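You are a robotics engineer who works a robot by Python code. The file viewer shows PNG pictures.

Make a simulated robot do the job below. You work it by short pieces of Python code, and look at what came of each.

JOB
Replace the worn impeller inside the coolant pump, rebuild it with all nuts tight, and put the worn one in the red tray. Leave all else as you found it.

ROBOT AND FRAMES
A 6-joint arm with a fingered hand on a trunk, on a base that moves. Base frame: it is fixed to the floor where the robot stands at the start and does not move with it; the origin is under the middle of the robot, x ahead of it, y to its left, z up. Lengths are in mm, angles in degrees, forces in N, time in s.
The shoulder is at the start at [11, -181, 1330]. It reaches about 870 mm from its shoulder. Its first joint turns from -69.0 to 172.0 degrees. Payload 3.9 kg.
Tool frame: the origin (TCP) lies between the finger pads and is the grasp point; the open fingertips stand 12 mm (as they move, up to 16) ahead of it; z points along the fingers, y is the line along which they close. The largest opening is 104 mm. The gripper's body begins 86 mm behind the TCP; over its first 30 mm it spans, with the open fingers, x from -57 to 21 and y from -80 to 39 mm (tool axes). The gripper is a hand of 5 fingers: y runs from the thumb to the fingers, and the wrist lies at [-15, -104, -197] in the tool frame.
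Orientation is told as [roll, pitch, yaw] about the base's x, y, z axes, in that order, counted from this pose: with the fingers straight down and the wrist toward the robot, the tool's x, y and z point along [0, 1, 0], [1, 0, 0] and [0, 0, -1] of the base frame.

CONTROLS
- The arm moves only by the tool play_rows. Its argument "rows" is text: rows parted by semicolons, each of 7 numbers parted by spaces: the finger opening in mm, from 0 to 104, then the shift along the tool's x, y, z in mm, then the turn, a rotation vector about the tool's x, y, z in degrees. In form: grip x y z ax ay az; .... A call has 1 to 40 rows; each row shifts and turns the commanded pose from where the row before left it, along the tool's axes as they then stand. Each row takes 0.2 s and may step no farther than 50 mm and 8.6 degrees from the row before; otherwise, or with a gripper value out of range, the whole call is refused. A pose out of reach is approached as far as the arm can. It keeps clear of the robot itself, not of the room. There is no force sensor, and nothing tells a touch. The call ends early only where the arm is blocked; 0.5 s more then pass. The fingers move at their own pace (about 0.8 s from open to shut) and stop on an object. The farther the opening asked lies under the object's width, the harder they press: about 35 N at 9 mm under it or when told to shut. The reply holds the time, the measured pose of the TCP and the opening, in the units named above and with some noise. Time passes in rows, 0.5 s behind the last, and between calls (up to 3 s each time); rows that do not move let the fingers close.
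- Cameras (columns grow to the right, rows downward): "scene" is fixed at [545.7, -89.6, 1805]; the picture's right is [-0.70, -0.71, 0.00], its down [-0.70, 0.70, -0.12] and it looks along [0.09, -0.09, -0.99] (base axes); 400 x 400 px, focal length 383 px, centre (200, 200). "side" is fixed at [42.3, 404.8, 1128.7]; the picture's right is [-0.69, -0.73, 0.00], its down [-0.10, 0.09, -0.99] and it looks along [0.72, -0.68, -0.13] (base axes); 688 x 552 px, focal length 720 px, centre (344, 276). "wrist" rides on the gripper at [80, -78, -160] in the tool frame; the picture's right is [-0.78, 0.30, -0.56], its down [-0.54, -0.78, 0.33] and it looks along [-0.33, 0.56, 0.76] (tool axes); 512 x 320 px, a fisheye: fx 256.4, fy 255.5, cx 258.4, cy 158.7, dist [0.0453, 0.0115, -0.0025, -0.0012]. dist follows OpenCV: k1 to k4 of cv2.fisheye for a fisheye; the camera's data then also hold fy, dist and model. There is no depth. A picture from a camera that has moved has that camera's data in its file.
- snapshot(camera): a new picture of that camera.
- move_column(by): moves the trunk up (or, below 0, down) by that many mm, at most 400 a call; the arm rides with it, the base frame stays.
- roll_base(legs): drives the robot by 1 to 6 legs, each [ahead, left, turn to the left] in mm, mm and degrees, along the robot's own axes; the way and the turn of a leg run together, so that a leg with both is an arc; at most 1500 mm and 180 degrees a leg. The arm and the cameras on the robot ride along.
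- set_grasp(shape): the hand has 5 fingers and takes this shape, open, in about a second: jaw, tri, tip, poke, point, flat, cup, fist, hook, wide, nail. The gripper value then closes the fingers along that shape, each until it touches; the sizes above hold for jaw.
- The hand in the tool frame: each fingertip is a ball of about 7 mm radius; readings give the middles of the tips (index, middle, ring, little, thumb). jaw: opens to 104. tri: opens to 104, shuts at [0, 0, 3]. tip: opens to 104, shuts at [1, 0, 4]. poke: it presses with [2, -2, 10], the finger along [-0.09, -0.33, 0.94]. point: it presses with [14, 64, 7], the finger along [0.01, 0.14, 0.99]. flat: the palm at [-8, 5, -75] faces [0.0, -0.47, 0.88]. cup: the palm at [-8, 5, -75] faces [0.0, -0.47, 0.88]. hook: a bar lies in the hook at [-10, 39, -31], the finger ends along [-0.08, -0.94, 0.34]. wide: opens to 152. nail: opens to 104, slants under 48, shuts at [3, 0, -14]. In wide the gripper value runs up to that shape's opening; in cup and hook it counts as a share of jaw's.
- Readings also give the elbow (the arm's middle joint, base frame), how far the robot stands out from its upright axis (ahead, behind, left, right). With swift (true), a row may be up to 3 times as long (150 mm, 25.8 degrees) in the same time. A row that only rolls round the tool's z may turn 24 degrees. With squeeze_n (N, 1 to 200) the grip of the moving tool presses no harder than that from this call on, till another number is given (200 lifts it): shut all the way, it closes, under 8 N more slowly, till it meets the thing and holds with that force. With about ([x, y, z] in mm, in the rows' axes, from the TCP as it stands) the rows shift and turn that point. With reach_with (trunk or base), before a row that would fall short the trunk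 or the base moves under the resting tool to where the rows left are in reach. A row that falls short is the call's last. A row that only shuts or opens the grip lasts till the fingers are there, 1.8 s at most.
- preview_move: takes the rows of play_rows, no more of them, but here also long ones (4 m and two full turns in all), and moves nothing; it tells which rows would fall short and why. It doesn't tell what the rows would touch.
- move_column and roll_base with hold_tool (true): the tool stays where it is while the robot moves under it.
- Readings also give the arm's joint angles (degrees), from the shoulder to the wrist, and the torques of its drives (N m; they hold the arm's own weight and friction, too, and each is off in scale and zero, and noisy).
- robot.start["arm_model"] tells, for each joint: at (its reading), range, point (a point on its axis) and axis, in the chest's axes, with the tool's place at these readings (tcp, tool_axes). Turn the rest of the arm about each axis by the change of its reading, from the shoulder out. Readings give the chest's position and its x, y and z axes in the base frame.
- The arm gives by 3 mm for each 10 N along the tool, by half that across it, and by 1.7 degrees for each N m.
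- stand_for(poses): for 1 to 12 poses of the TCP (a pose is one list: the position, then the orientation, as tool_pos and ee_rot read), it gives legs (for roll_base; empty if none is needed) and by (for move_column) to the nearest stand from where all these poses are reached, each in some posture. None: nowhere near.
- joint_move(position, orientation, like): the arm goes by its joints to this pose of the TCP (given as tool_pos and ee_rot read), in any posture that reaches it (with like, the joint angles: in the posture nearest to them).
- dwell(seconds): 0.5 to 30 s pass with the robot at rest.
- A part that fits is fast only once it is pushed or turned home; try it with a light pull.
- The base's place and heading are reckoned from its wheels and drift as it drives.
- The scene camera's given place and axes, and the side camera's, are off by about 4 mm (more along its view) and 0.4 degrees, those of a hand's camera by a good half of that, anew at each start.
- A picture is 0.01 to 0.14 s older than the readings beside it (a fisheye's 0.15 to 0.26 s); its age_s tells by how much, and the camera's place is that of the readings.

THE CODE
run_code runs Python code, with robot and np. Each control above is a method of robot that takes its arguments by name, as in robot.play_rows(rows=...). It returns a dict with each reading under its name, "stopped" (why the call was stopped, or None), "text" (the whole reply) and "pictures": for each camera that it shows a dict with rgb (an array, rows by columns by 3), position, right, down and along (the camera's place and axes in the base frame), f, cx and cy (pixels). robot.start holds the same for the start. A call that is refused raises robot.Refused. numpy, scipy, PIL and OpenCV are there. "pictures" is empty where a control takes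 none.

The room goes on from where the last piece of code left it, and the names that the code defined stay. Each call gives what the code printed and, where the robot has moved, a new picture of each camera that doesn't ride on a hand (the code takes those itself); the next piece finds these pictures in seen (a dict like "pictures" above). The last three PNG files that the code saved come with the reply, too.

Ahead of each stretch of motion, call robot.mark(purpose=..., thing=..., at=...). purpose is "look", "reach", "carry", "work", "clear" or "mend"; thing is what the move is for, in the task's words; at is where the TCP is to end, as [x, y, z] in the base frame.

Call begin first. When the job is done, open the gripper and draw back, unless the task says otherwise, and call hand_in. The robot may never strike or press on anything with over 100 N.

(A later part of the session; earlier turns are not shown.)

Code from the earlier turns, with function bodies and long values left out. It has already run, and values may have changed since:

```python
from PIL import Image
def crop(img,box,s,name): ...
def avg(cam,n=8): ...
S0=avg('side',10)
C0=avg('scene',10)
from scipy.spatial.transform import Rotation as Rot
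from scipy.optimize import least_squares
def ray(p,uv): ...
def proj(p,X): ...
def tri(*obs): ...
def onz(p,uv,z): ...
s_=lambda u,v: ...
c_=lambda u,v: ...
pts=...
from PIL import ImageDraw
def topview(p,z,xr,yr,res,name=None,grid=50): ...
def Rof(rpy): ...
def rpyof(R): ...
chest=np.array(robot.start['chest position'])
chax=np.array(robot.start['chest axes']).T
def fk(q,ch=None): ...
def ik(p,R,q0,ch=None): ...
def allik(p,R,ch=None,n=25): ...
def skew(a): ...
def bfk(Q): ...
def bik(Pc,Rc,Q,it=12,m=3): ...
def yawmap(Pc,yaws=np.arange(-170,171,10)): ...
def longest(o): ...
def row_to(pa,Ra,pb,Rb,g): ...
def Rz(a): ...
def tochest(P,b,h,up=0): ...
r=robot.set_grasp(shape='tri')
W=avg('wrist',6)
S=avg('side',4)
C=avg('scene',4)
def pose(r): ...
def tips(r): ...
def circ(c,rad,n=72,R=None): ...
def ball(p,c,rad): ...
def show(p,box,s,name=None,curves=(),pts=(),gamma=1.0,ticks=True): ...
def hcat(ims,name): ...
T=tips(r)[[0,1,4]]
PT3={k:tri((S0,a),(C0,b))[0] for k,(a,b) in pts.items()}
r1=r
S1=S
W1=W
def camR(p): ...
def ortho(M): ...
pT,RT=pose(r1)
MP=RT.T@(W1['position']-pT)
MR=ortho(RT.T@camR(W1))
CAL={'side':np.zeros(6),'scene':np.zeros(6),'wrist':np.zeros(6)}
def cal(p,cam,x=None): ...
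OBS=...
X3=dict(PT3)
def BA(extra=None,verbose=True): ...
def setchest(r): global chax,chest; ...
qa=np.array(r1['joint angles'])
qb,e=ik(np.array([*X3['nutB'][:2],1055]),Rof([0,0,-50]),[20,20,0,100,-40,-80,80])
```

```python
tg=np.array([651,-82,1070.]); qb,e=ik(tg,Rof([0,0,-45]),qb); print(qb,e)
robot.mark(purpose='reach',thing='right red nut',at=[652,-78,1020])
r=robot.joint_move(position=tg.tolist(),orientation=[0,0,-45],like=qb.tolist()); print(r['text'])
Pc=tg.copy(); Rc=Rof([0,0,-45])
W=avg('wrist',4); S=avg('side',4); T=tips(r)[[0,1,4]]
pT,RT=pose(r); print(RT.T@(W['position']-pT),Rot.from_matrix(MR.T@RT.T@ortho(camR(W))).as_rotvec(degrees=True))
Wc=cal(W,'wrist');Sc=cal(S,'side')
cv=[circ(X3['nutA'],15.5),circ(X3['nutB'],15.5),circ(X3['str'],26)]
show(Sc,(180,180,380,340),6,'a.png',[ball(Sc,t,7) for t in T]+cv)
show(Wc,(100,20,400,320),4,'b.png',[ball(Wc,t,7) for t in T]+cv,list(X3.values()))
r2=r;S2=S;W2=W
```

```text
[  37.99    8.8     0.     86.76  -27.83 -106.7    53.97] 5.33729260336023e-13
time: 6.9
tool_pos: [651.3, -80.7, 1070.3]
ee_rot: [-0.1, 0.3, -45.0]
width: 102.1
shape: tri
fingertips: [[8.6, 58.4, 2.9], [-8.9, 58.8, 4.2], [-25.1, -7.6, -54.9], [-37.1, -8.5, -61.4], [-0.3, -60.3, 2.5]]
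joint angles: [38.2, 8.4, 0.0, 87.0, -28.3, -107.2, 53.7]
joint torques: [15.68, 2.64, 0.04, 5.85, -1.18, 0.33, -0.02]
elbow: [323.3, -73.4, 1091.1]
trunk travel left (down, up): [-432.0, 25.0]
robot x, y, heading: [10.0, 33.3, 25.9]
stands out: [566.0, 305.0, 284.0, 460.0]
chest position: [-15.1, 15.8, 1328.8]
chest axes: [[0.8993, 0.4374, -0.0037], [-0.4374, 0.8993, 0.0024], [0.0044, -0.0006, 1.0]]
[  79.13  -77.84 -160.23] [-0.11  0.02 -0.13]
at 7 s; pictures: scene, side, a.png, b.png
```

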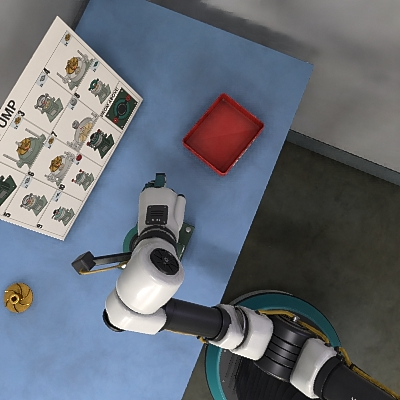

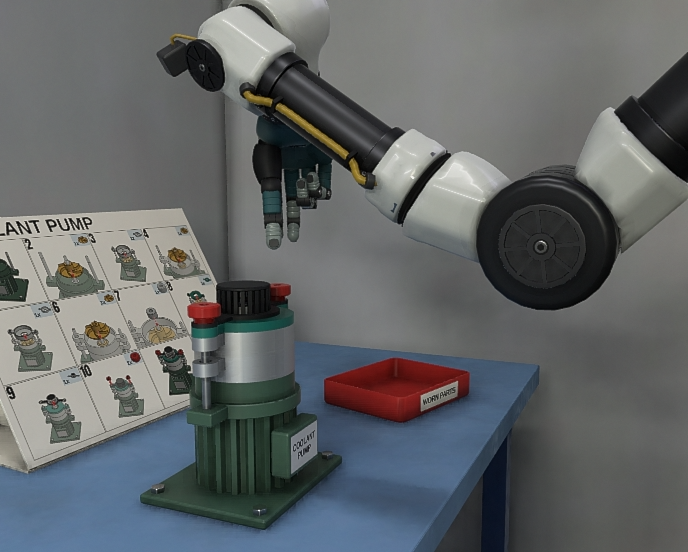

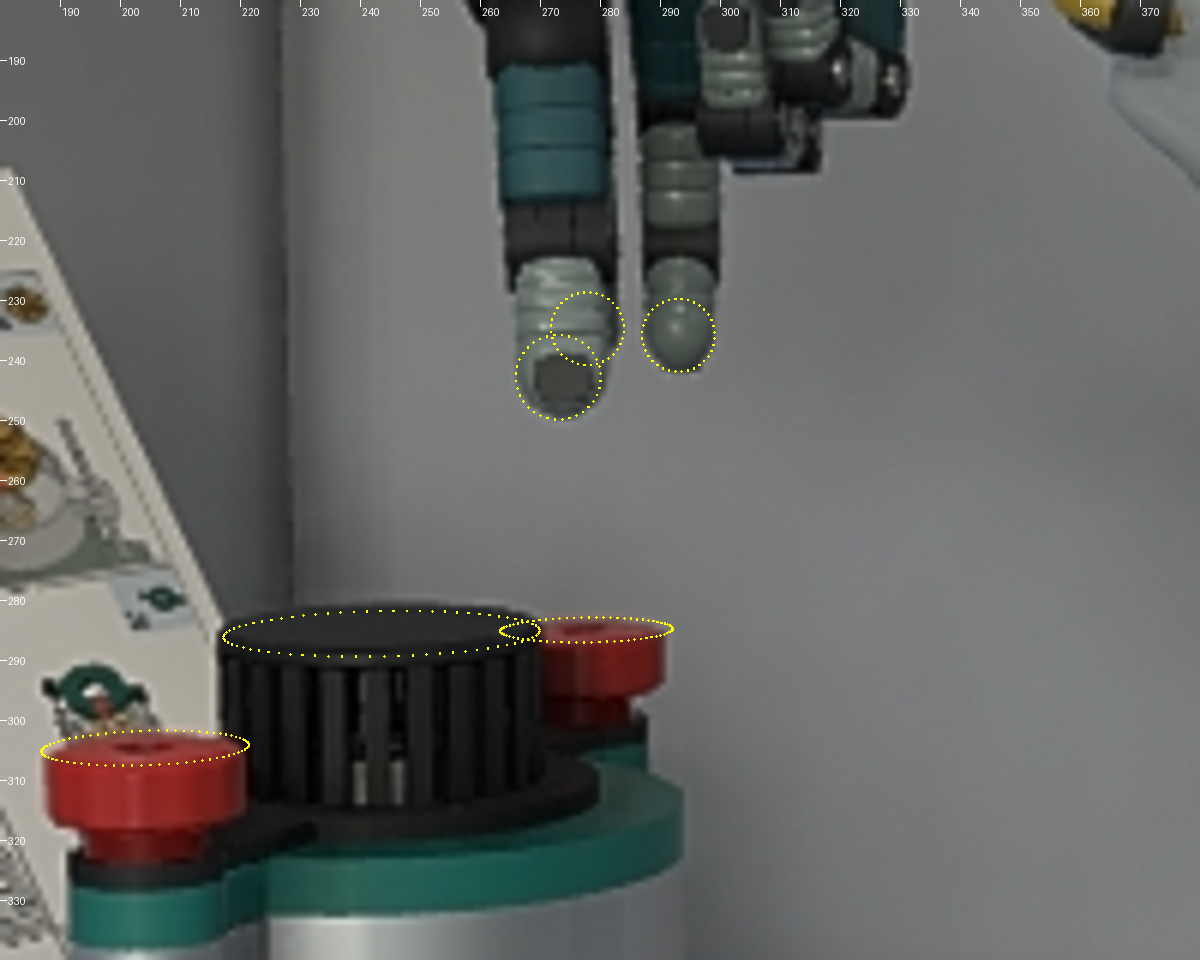

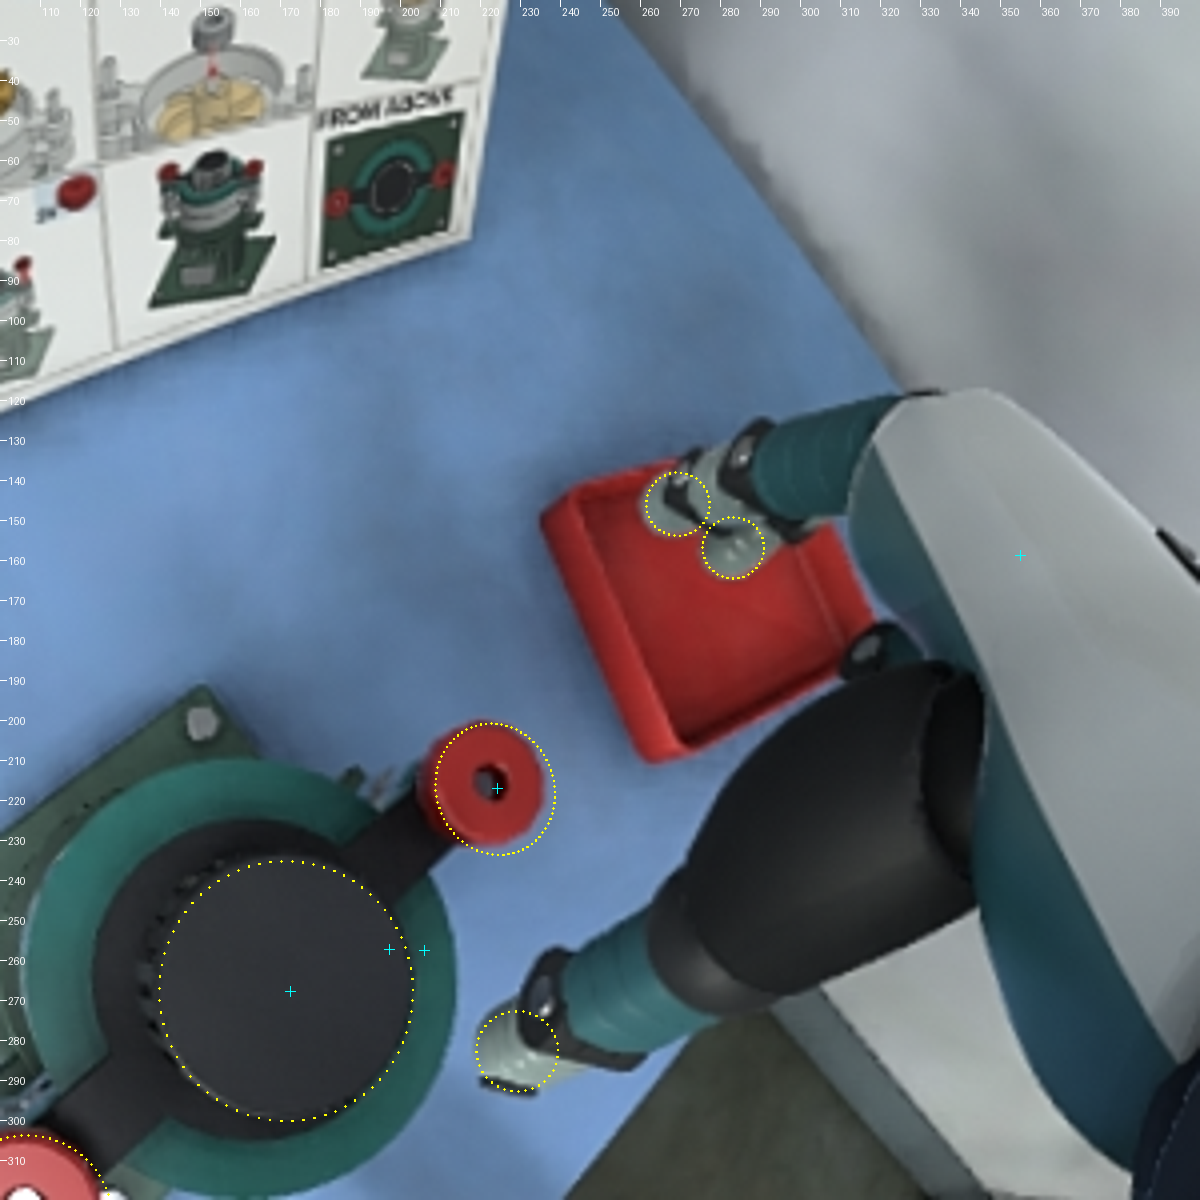

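```python
T2=tips(r2)[[0,1,4]]
OBS+=[(W2,'wrist','nutB',(222.75,215.5),.6),(W2,'wrist','str',(171,266.7),.7),(S2,'side',T2[2],(273.5,243),.4),(S2,'side',T2[1],(293.2,236.2),.4)]
s=BA()
G=102.
LOG=[]
def rows_for(way,vmax=40,wmax=8.0,start=None):
    """way: list of (pos, R or yaw, grip[, n rows]); straight pieces"""
    p,R,g=(Pc.copy(),Rc.copy(),G) if start is None else start; rows=[]
    for w in way:
        pb=np.array(w[0],float); Rb=Rof([0,0,w[1]]) if np.isscalar(w[1]) else w[1]; gb=w[2]
        rv=Rot.from_matrix(R.T@Rb).as_rotvec(degrees=True); ang=np.linalg.norm(rv); dist=np.linalg.norm(pb-p)
        n=max(1,int(np.ceil(dist/vmax-1e-6)),int(np.ceil(ang/wmax-1e-6))) if len(w)<4 else w[3]
        p0,Ra,g0=p.copy(),R.copy(),g
        for i in range(1,n+1):
            pn=p0+(pb-p0)*i/n; Rn=Ra@Rot.from_rotvec(rv*i/n,degrees=True).as_matrix()
            rows.append(row_to(p,R,pn,Rn,g0+(gb-g0)*i/n if len(w)<5 else gb)); p,R=pn,Rn
        g=gb
    return rows,(p,R,g)
def brief(r):
    print('t',r['time'],'pos',r['tool_pos'],'err',(np.array(r['tool_pos'])-Pc).round(1),'rot',r['ee_rot'],'cmd',rpyof(Rc).round(1),'w',r['width'],'stop',r['stopped'])
    print('   tips',[r['fingertips'][i] for i in (0,1,4)],'q',r['joint angles'],'tq',r['joint torques'])
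def go(way,vmax=40,wmax=8.0,quiet=False,**kw):
    global Pc,Rc,G,r
    rows,end=rows_for(way,vmax,wmax); assert len(rows)<=40,len(rows)
    r=robot.play_rows(rows='; '.join(rows),**kw); Pc,Rc,G=end; LOG.append((Pc.copy(),Rc.copy(),G,{k:v for k,v in r.items() if k!='pictures'}))
    if not quiet: brief(r)
    if r['stopped'] or 'short' in r['text']: print('!!',r['text']); raise RuntimeError('stopped')
    return r
B=X3['nutB'].copy()
go([([B[0],B[1],1042],-45,42,3,1)])
print(r['text'])
W=avg('wrist',4); S=avg('side',4); T=tips(r)[[0,1,4]]
Wc=cal(W,'wrist');Sc=cal(S,'side')
cv=[circ(X3['nutA'],15),circ(X3['nutB'],15),circ(X3['str'],26)]
show(Sc,(180,200,380,340),6,'a.png',[ball(Sc,t,7) for t in T]+cv)
show(Wc,(150,130,350,320),5,'b.png',[ball(Wc,t,7) for t in T]+cv,list(X3.values()))
```

```text
side [-0.05 -1.48  0.31 -0.1   0.4   0.13]
scene [ 0.86 -2.26  2.52  0.12 -0.02  0.28]
wrist [-3.18 -2.64 -2.75  0.05 -0.48 -0.61]
nutA [ 602.01   47.93 1017.04] [0.84 0.7  0.43]
nutB [ 653.41  -77.9  1017.01] [0.56 0.57 0.41]
str [ 627.74  -14.72 1025.58] [0.58 0.54 0.48]
b1 [653.19  73.66 833.57] [1.34 0.91 0.89]
b2 [546.92  30.01 833.53] [1.1  0.99 0.87]
b3 [ 602.08 -103.47  833.58] [1.   0.96 0.87]
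c1 [658.8   89.66 827.87] [1.41 0.93 0.92]
c2 [531.19  36.18 827.81] [1.12 1.   0.89]
c3 [ 595.5  -119.69  827.89] [1.04 1.01 0.9 ]
tablecorner [ 677.85 -661.61  815.64] [3.14 4.32 2.73]
rms 0.9679698888307333
t 8.0 pos [652.6, -77.0, 1043.4] err [-0.8  0.9  1.4] rot [-0.1, 0.3, -45.1] cmd [  0.   0. -45.] w 47.5 stop None
   tips [[8.5, 30.4, 4.1], [-8.8, 29.9, 3.5], [-0.2, -30.9, 2.6]] q [36.2, 7.6, 0.0, 84.8, -28.4, -103.7, 56.1] tq [15.85, 2.6, -0.17, 6.2, -1.24, 0.29, -0.02]
time: 8.0
tool_pos: [652.6, -77.0, 1043.4]
ee_rot: [-0.1, 0.3, -45.1]
width: 47.5
shape: tri
fingertips: [[8.5, 30.4, 4.1], [-8.8, 29.9, 3.5], [-25.1, -7.6, -54.9], [-37.1, -8.5, -61.4], [-0.2, -30.9, 2.6]]
joint angles: [36.2, 7.6, 0.0, 84.8, -28.4, -103.7, 56.1]
joint torques: [15.85, 2.6, -0.17, 6.2, -1.24, 0.29, -0.02]
elbow: [307.8, -73.1, 1081.9]
joints allow a turn about the tool's z of: [30.0, -150.0]
trunk travel left (down, up): [-432.0, 25.0]
robot x, y, heading: [10.0, 33.3, 25.9]
stands out: [570.0, 305.0, 284.0, 446.0]
chest position: [-15.0, 15.7, 1328.8]
chest axes: [[0.8993, 0.4374, -0.0037], [-0.4374, 0.8993, 0.0025], [0.0044, -0.0007, 1.0]]
at 8 s; pictures: scene, side, a.png, b.png
```

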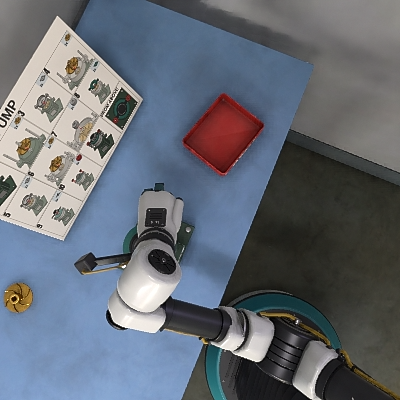

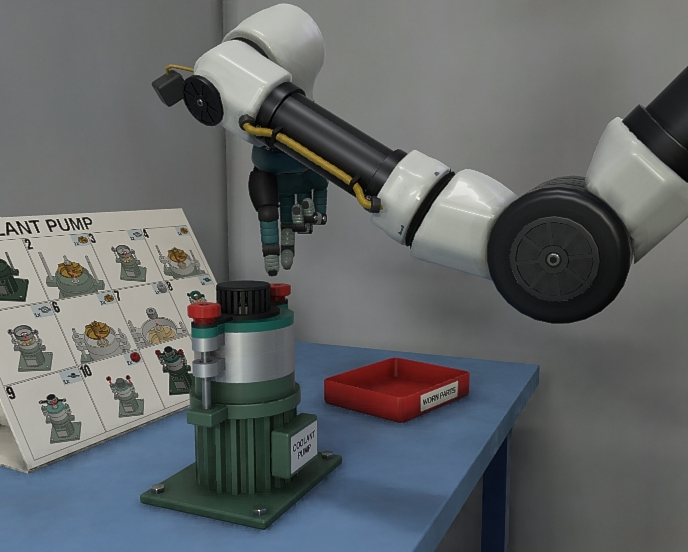

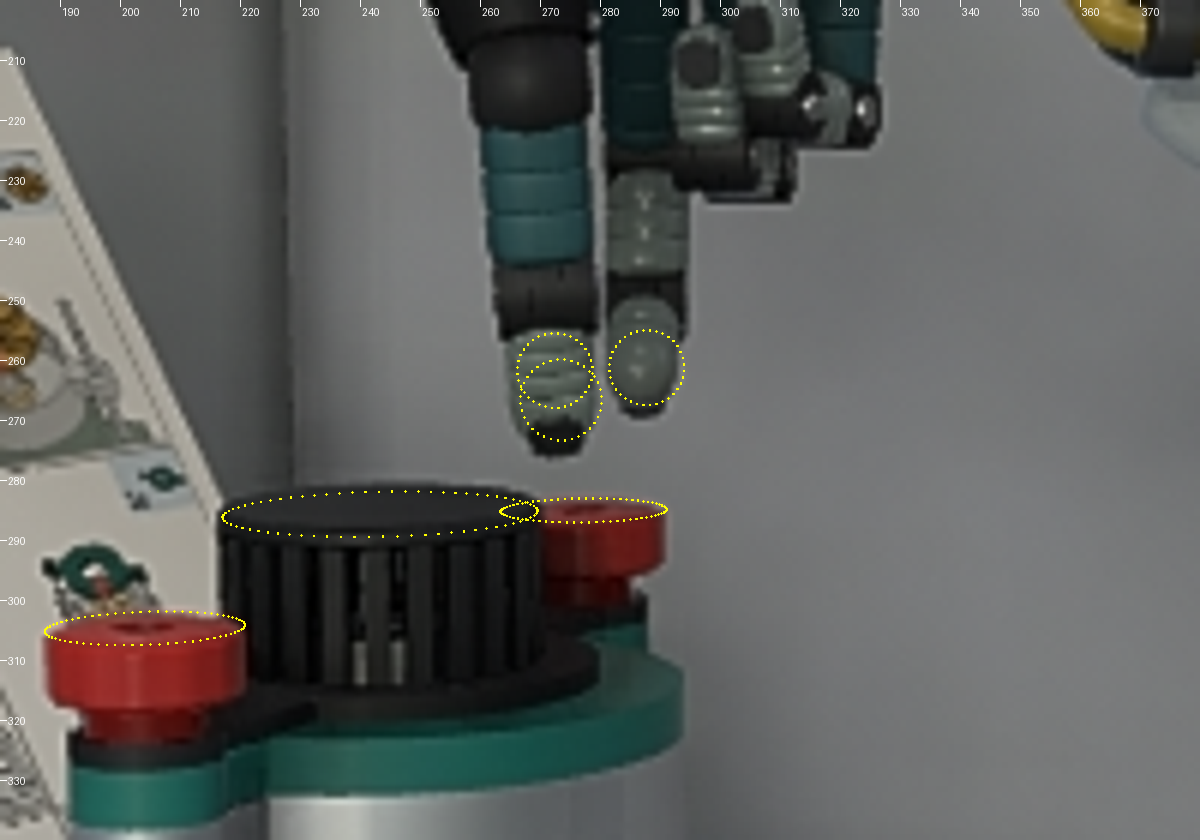

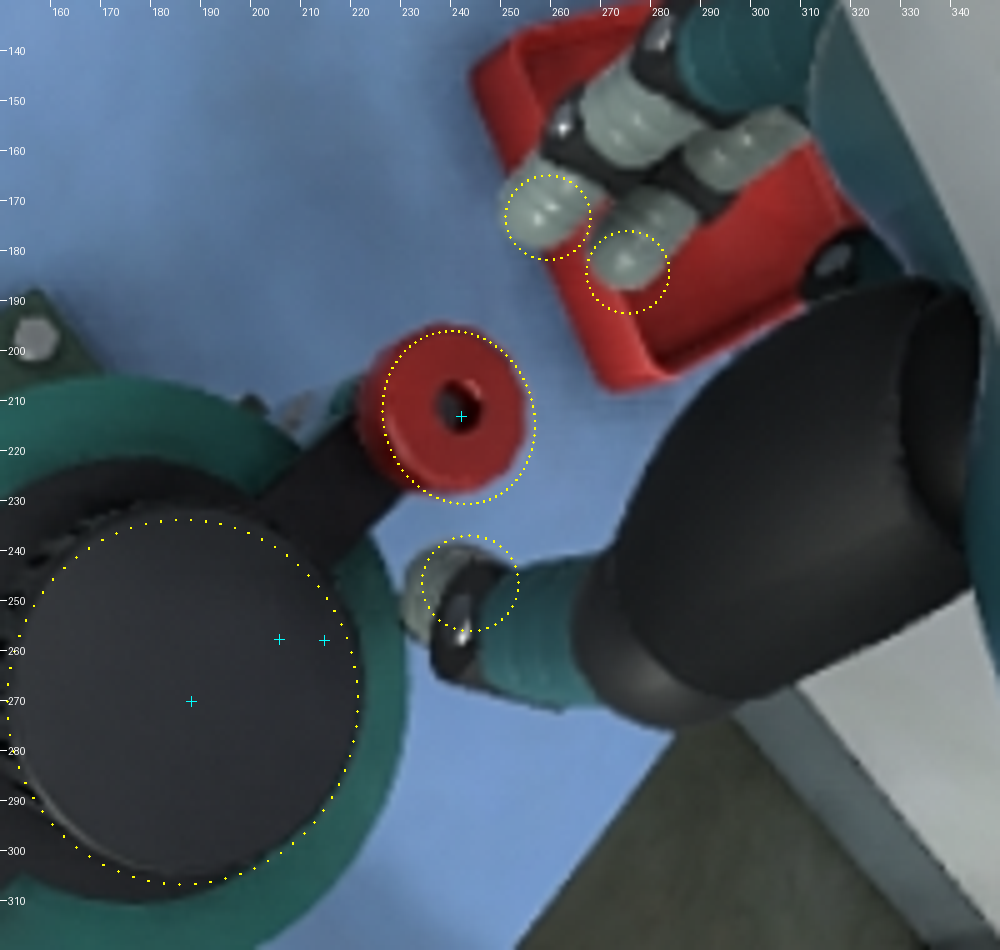

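```python
rr=robot.snapshot(camera='wrist'); print(rr['text'],rr['taken'],rr['pictures']['wrist']['position'],rr['pictures']['wrist']['age_s'],W['position'])
W=avg('wrist',4); S=avg('side',4)
def toolof(W):
    R=ortho(camR(W))@MR.T; return W['position']-R@np.array([79.0,-78.05,-160.4]),R
p,R=toolof(W); print(p,rpyof(R))
ft=np.array([[8.5,27.7,4],[-8.8,27.5,3.5],[-.2,-28.3,2.6]]); T=p+ft@R.T
Wc=cal(W,'wrist');Sc=cal(S,'side')
show(Sc,(180,200,380,340),6,'a.png',[ball(Sc,t,7) for t in T]+cv)
show(Wc,(150,130,350,320),5,'b.png',[ball(Wc,t,7) for t in T]+cv,list(X3.values()))
```

```text
taken  [ 655.7   34.  1203.6] 0.182 [ 655.7   34.  1203.6]
[ 654.01  -76.7  1042.97] [ -0.18   0.36 -44.98]
at 8 s; pictures: a.png, b.png
```

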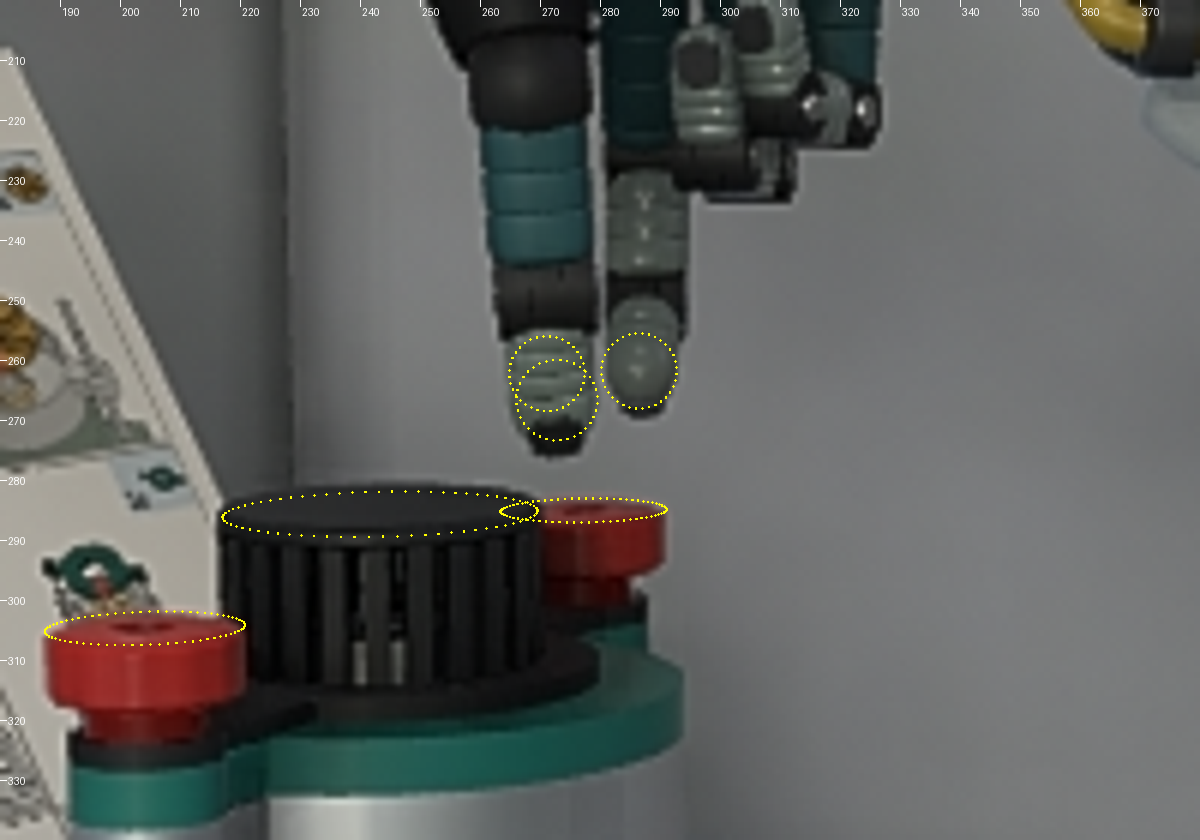

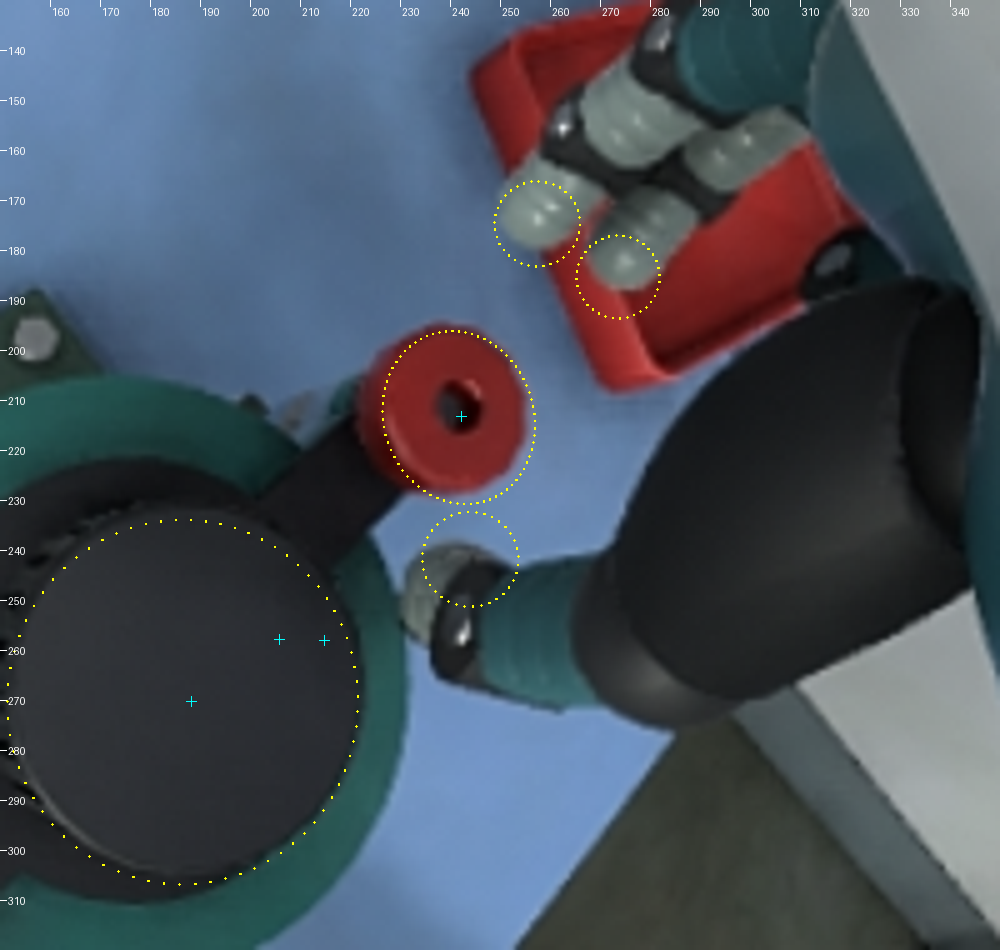

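```python
def cen(r,rad=None):
    t=np.array(r['fingertips'])[[0,1,4],:2]
    A=2*(t[1:]-t[0]); b=(t[1:]**2).sum(1)-(t[0]**2).sum(); c=np.linalg.solve(A,b); rr_=np.linalg.norm(t[0]-c)
    p,R=pose(r); zt=np.array(r['fingertips'])[[0,1,4],2].mean(); w=p+R@np.r_[c,zt]
    print('   grasp centre tool',c.round(1),'rad',round(rr_-7,1),'world',w.round(1)); return c,w
B=np.array([653.8,-77.6,1017])
go([([B[0],B[1],1016],-45,42,3),([B[0],B[1],1016],-45,0,1)],squeeze_n=35)
cen(r)
def look(n=3):
    global W,S,Wc,Sc
    W=avg('wrist',n); S=avg('side',n); Wc=cal(W,'wrist'); Sc=cal(S,'side')
look(); T=tips(r)[[0,1,4]]
show(Sc,(220,240,330,330),9,'a.png',[ball(Sc,t,7) for t in T]+cv)
show(Wc,(190,140,330,280),7,'b.png',[ball(Wc,t,7) for t in T]+cv,list(X3.values()))
```

```text
t 10.5 pos [655.3, -76.3, 1016.4] err [1.5 1.3 0.4] rot [0.0, 0.2, -44.9] cmd [  0.   0. -45.] w 16.9 stop None
   tips [[6.2, 15.8, 3.7], [-3.7, 18.7, 2.7], [-1.0, -17.9, 2.7]] q [34.0, 7.4, 0.0, 83.0, -28.2, -100.2, 58.3] tq [14.29, 2.27, 0.36, 6.09, -1.39, -0.79, -0.18]
   grasp centre tool [-3.7  0.3] rad 11.4 world [ 652.9  -79.1 1013.4]
at 10 s; pictures: scene, side, a.png, b.png
```

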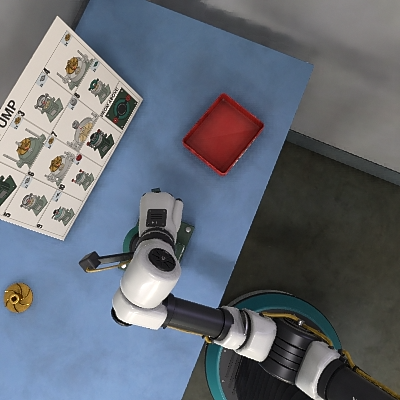

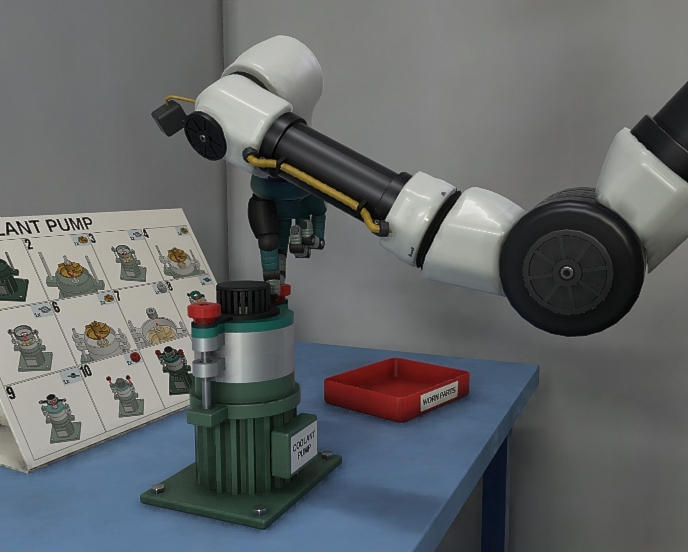

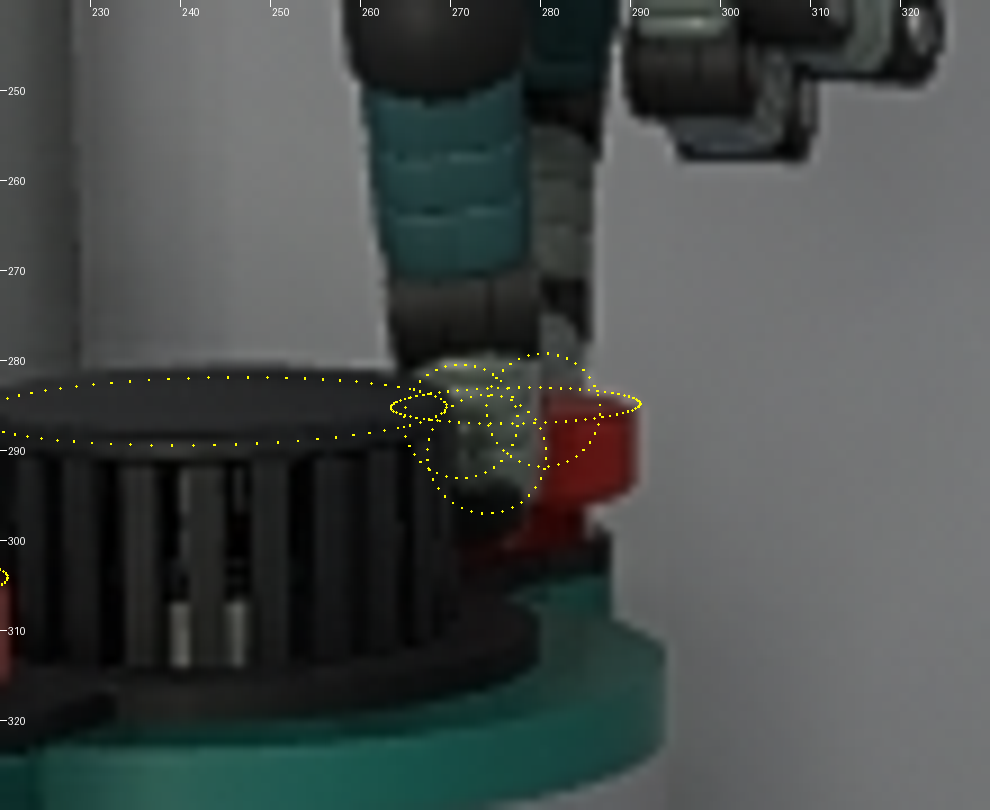

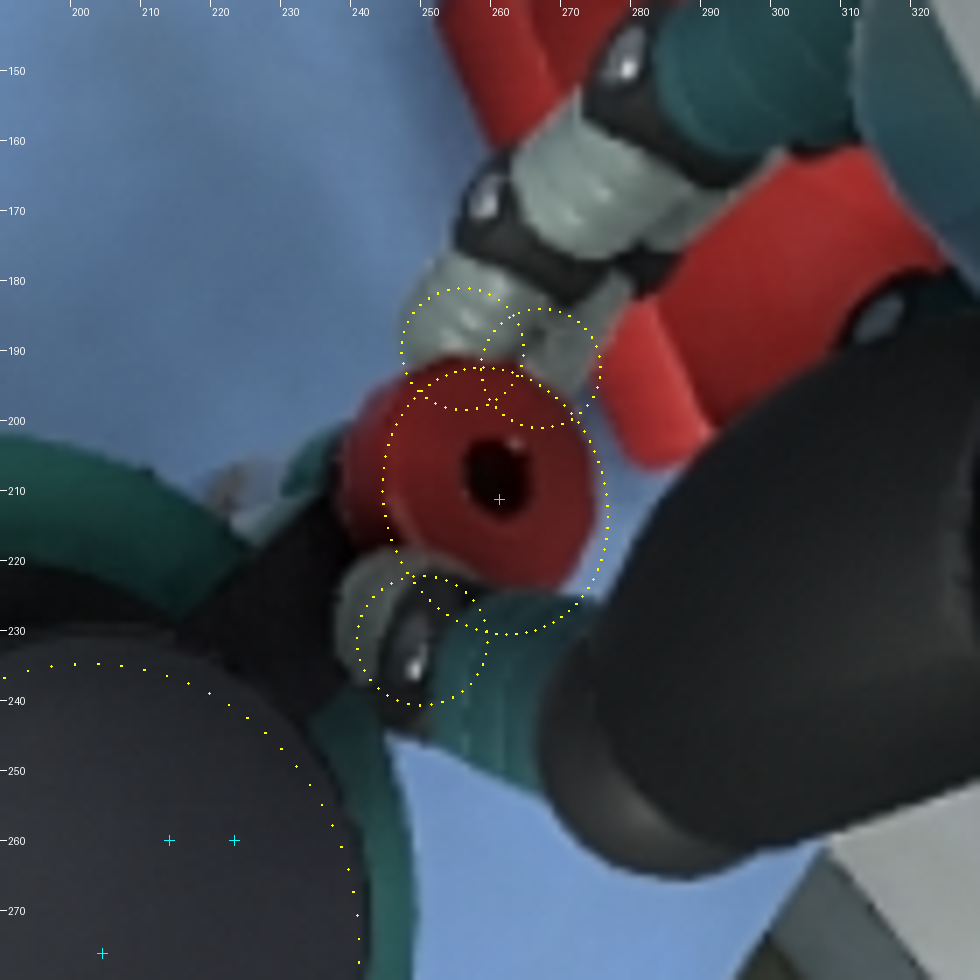

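```python
def intool(Wraw,uv,z):
    q=cal(Wraw,'wrist'); p,R=toolof(Wraw); o,d=ray(q,uv); o=R.T@(o-p); d=R.T@d; return o+d*(z-o[2])/d[2]
print(intool(W,(261.1,208.4),-0.6),toolof(W)[0])
def arc(c,y0,y1,z0,z1,g,off=(0,0),step=8.0):
    n=int(np.ceil(abs(y1-y0)/step-1e-6)); way=[]
    for i in range(1,n+1):
        y=y0+(y1-y0)*i/n; R=Rof([0,0,y]); way.append((np.r_[c[:2],z0+(z1-z0)*i/n]-R@np.r_[off,0],y,g,1))
    return way
B=np.array([653.5,-78.0,1017])
robot.mark(purpose='work',thing='right red nut: unscrew',at=[653,-78,1017])
w=arc(B,-45,75,1016,1017,0,off=(-2.5,0),step=8.0)
go(w); cen(r)
look(); T=tips(r)[[0,1,4]]
show(Sc,(220,240,330,330),9,'a.png',[ball(Sc,t,7) for t in T]+cv)
show(Wc,(190,140,330,280),7,'b.png',[ball(Wc,t,7) for t in T]+cv,list(X3.values()))
print(r['text'])
```

```text
[-2.51  0.87 -0.6 ] [ 656.83  -75.76 1016.94]
t 14.1 pos [651.2, -69.3, 1017.3] err [0.1 8.1 0.3] rot [0.2, -0.7, 75.4] cmd [ 0.  0. 75.] w 0.0 stop None
   tips [[9.2, 8.8, 4.7], [-10.2, 7.7, 3.9], [13.9, 5.5, -3.0]] q [34.2, 34.7, 0.0, 83.3, 62.2, -93.3, -45.3] tq [13.55, 15.85, 0.47, 4.01, -2.96, -1.35, -0.19]
   grasp centre tool [ 0.5 -8.6] rad 12.5 world [ 648.6  -77.5 1015.3]
time: 14.1
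tool_pos: [651.2, -69.3, 1017.3]
ee_rot: [0.2, -0.7, 75.4]
width: 0.0
shape: tri
fingertips: [[9.2, 8.8, 4.7], [-10.2, 7.7, 3.9], [-24.7, -4.2, -65.1], [-37.3, -5.2, -71.9], [13.9, 5.5, -3.0]]
joint angles: [34.2, 34.7, 0.0, 83.3, 62.2, -93.3, -45.3]
joint torques: [13.55, 15.85, 0.47, 4.01, -2.96, -1.35, -0.19]
elbow: [339.4, -218.1, 1121.1]
joints allow a turn about the tool's z of: [160.0, -40.0]
trunk travel left (down, up): [-432.0, 25.0]
robot x, y, heading: [10.0, 33.4, 25.9]
stands out: [598.0, 305.0, 284.0, 510.0]
chest position: [-15.3, 16.6, 1329.2]
chest axes: [[0.8992, 0.4376, -0.0056], [-0.4376, 0.8992, 0.0012], [0.0056, 0.0013, 1.0]]
at 14 s; pictures: scene, side, a.png, b.png
```

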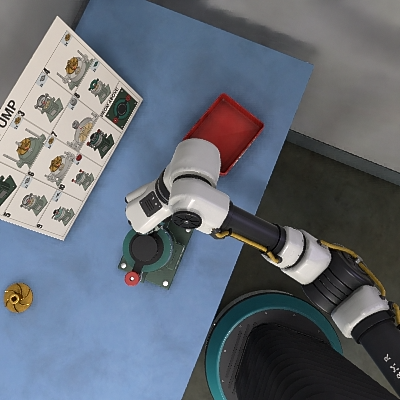

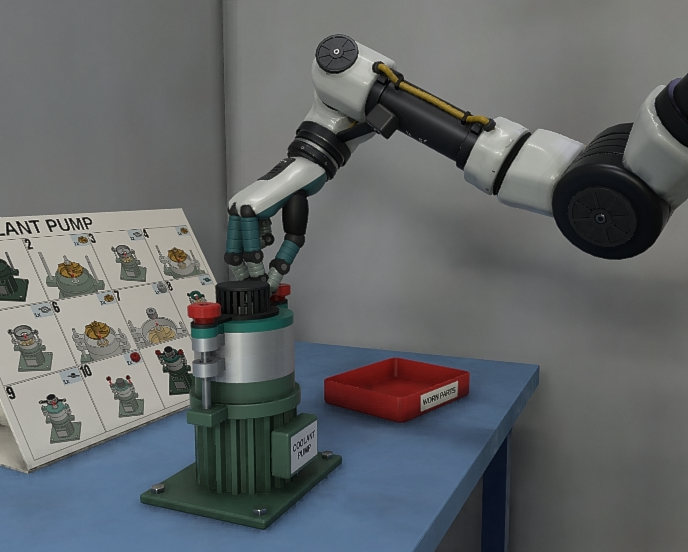

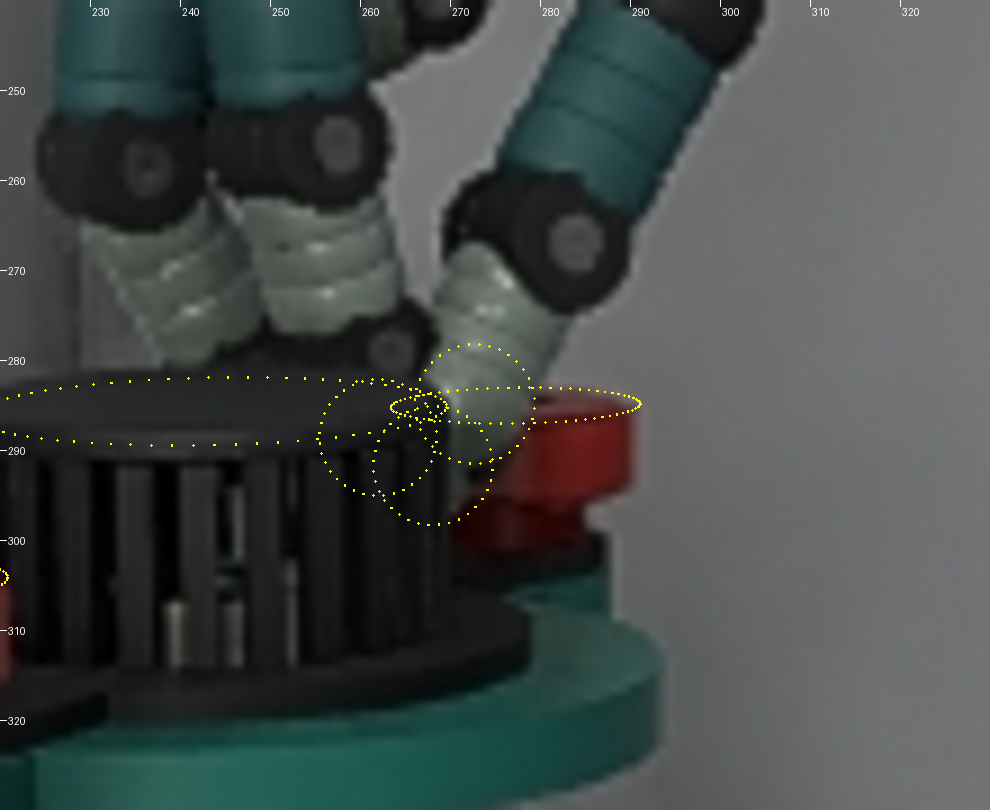

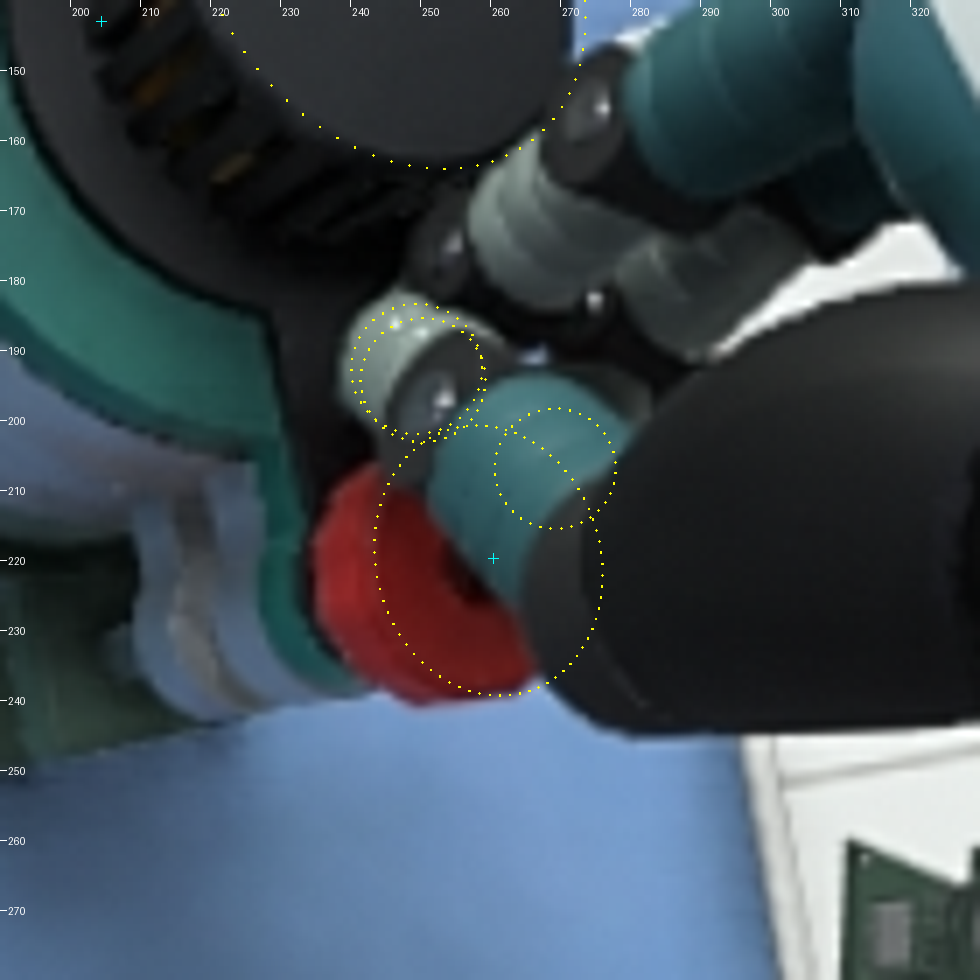

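```python
robot.mark(purpose='mend',thing='right red nut: thumb slid off, grip anew',at=[653,-78,1016])
b=B[:2]
go([([*b,1021],75,16,1),([*b,1030],75,30,1),([*b,1032],70,42,1),([*b,1032],-2,42,3),([*b,1032],-45,42,2),([*b,1032],-45,42,1)])
look(6); T=tips(r)[[0,1,4]]
a=show(Sc,(255,270,305,320),12,None,[ball(Sc,t,7) for t in T]); b_=show(S0,(255,270,305,320),12)
hcat([a,b_],'a.png')
show(Wc,(190,140,330,280),7,'b.png',[ball(Wc,t,7) for t in T]+cv,list(X3.values()))
```

```text
t 16.5 pos [653.5, -77.4, 1032.9] err [0.  0.6 0.9] rot [0.1, 0.0, -45.2] cmd [  0.   0. -45.] w 42.9 stop None
   tips [[9.1, 28.4, 4.0], [-8.2, 27.3, 4.4], [0.7, -27.8, 3.3]] q [35.2, 7.5, 0.0, 84.3, -28.4, -102.2, 57.0] tq [16.04, 3.05, 0.1, 5.97, -1.24, 0.35, -0.11]
at 16 s; pictures: scene, side, a.png, b.png
```

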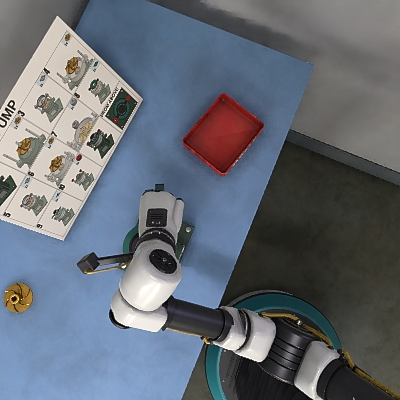

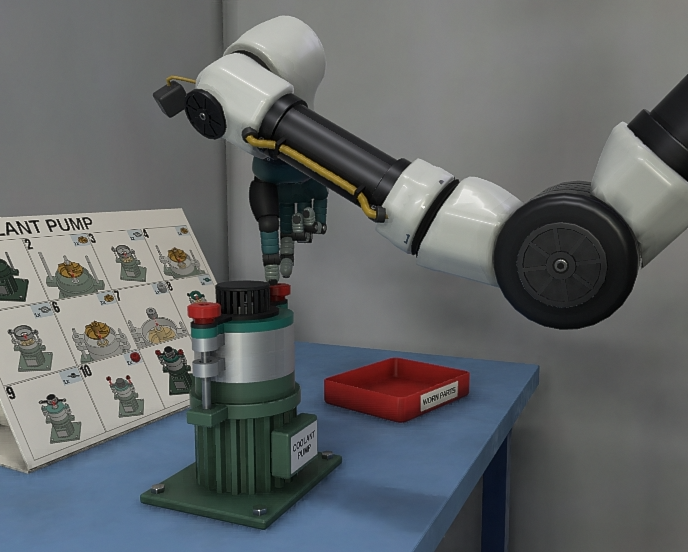

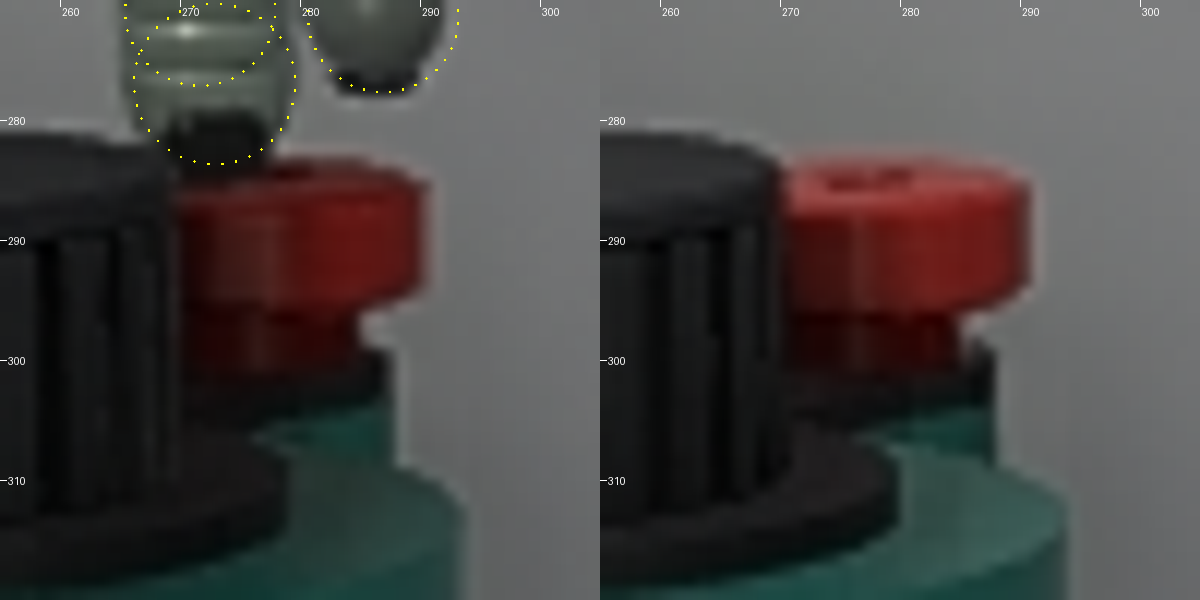

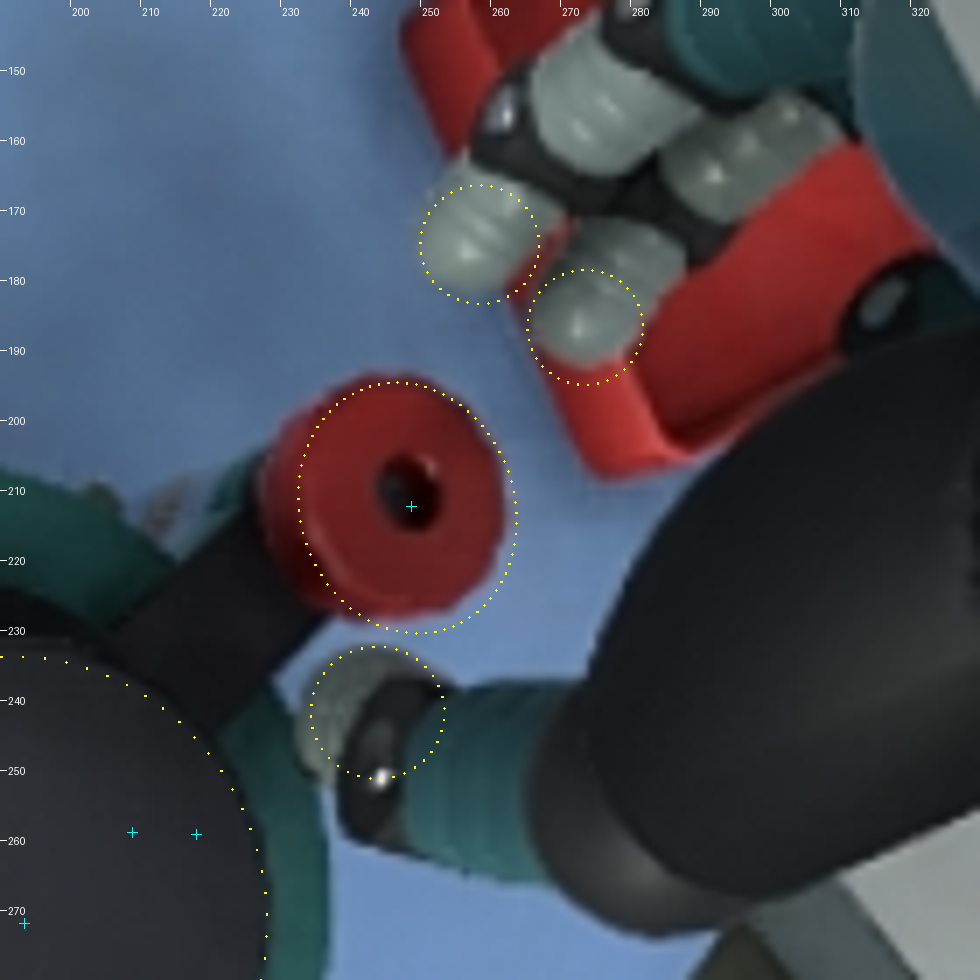

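```python
MOUNT=[]
def look(n=3):
    global W,S,Wc,Sc
    W=avg('wrist',n); S=avg('side',n); W['r']={k:v for k,v in r.items() if k!='pictures'}; W['cmd']=(Pc.copy(),Rc.copy()); S['r']=W['r']; Wc=cal(W,'wrist'); Sc=cal(S,'side')
    pT,RT=pose(r); MOUNT.append(np.r_[RT.T@(W['position']-pT),Rot.from_matrix(MR.T@RT.T@ortho(camR(W))).as_rotvec(degrees=True)])
W3=W;S3=S;r3=r; W3['r']=r
pT,RT=pose(r); print(RT.T@(W['position']-pT),Rot.from_matrix(MR.T@RT.T@ortho(camR(W))).as_rotvec(degrees=True))
def redness(p):
    a=p['rgb'].astype(float); return (a[...,0]-(a[...,1]+a[...,2])/2)/(a.sum(-1)/3+20)
for nm,p in (('S0',S0),('S2',S2),('now',S)):
    print(nm,redness(p)[280:300,286:289].mean(1).round(2))
go([([*b,1016.5],-45,42,2),([*b,1016.5],-45,18,1)],squeeze_n=10); cen(r)
```

```text
[  80.34  -77.78 -160.86] [ 0.   -0.13 -0.35]
S0 [-0.01 -0.01  0.02  0.15  0.41  0.65  0.94  1.16  1.11  1.08  1.07  1.08  1.06  1.01  0.84  0.4   0.07  0.01  0.01  0.01]
S2 [-0.01 -0.01  0.02  0.1   0.34  0.55  0.9   1.04  1.04  1.04  1.03  1.03  1.03  0.97  0.81  0.36  0.06  0.    0.    0.01]
now [-0.01 -0.01  0.01  0.09  0.37  0.73  1.02  1.04  1.06  1.07  1.06  1.05  1.04  0.95  0.7   0.21  0.03 -0.   -0.    0.01]
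t 18.3 pos [654.6, -77.3, 1016.8] err [1.1 0.7 0.3] rot [0.1, 0.1, -44.9] cmd [  0.   0. -45.] w 24.1 stop None
   tips [[8.7, 18.6, 3.5], [-8.6, 19.5, 3.4], [-0.5, -19.9, 3.2]] q [33.9, 7.5, 0.0, 83.3, -28.0, -100.2, 58.2] tq [15.21, 3.46, 0.34, 6.05, -1.35, 0.38, 0.04]
   grasp centre tool [-0.9  0.5] rad 13.5 world [ 654.3  -78.3 1013.4]
at 18 s; pictures: scene, side
```

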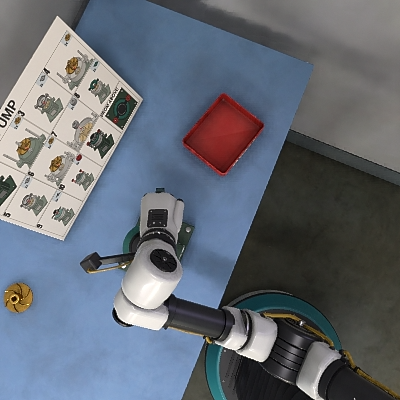

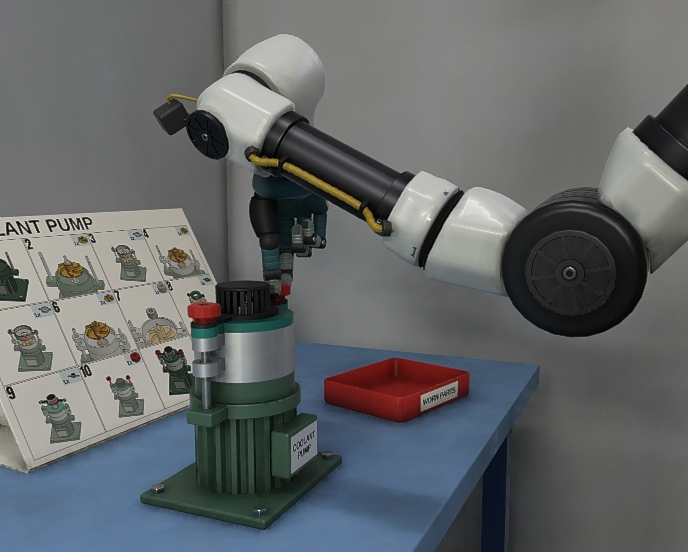

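```python
B=np.array([654.0,-78.3,1017]); b=B[:2]
robot.mark(purpose='work',thing='right red nut: unscrew',at=[654,-78,1017])
go([([*b,1016.5],-45,18,1)]+arc(B,-45,-13,1016.5,1016.7,18),squeeze_n=20); cen(r)
look(3); T=tips(r)[[0,1,4]]
print(redness(S)[280:300,286:289].mean(1).round(2))
show(Sc,(220,240,330,330),9,'a.png',[ball(Sc,t,7) for t in T])
show(Wc,(190,140,330,280),7,'b.png',[ball(Wc,t,7) for t in T]+cv,list(X3.values()))
```

```text
t 19.8 pos [653.4, -78.3, 1017.4] err [-0.6  0.   0.7] rot [0.1, 0.2, -12.8] cmd [  0.   0. -13.] w 20.5 stop None
   tips [[8.5, 17.1, 3.8], [-8.6, 17.5, 3.8], [-0.5, -19.9, 3.2]] q [27.2, 14.8, 0.0, 95.7, -7.4, -92.6, 33.2] tq [14.14, 5.37, 0.08, 6.52, -0.96, 1.09, 0.04]
   grasp centre tool [-0.5 -0.3] rad 12.6 world [ 653.   -78.7 1013.8]
[-0.05 -0.07 -0.05 -0.05 -0.06 -0.07 -0.06 -0.06 -0.06 -0.05 -0.05 -0.03 -0.04 -0.03 -0.02 -0.02 -0.03 -0.01  0.01  0.03]
at 20 s; pictures: scene, side, a.png, b.png
```

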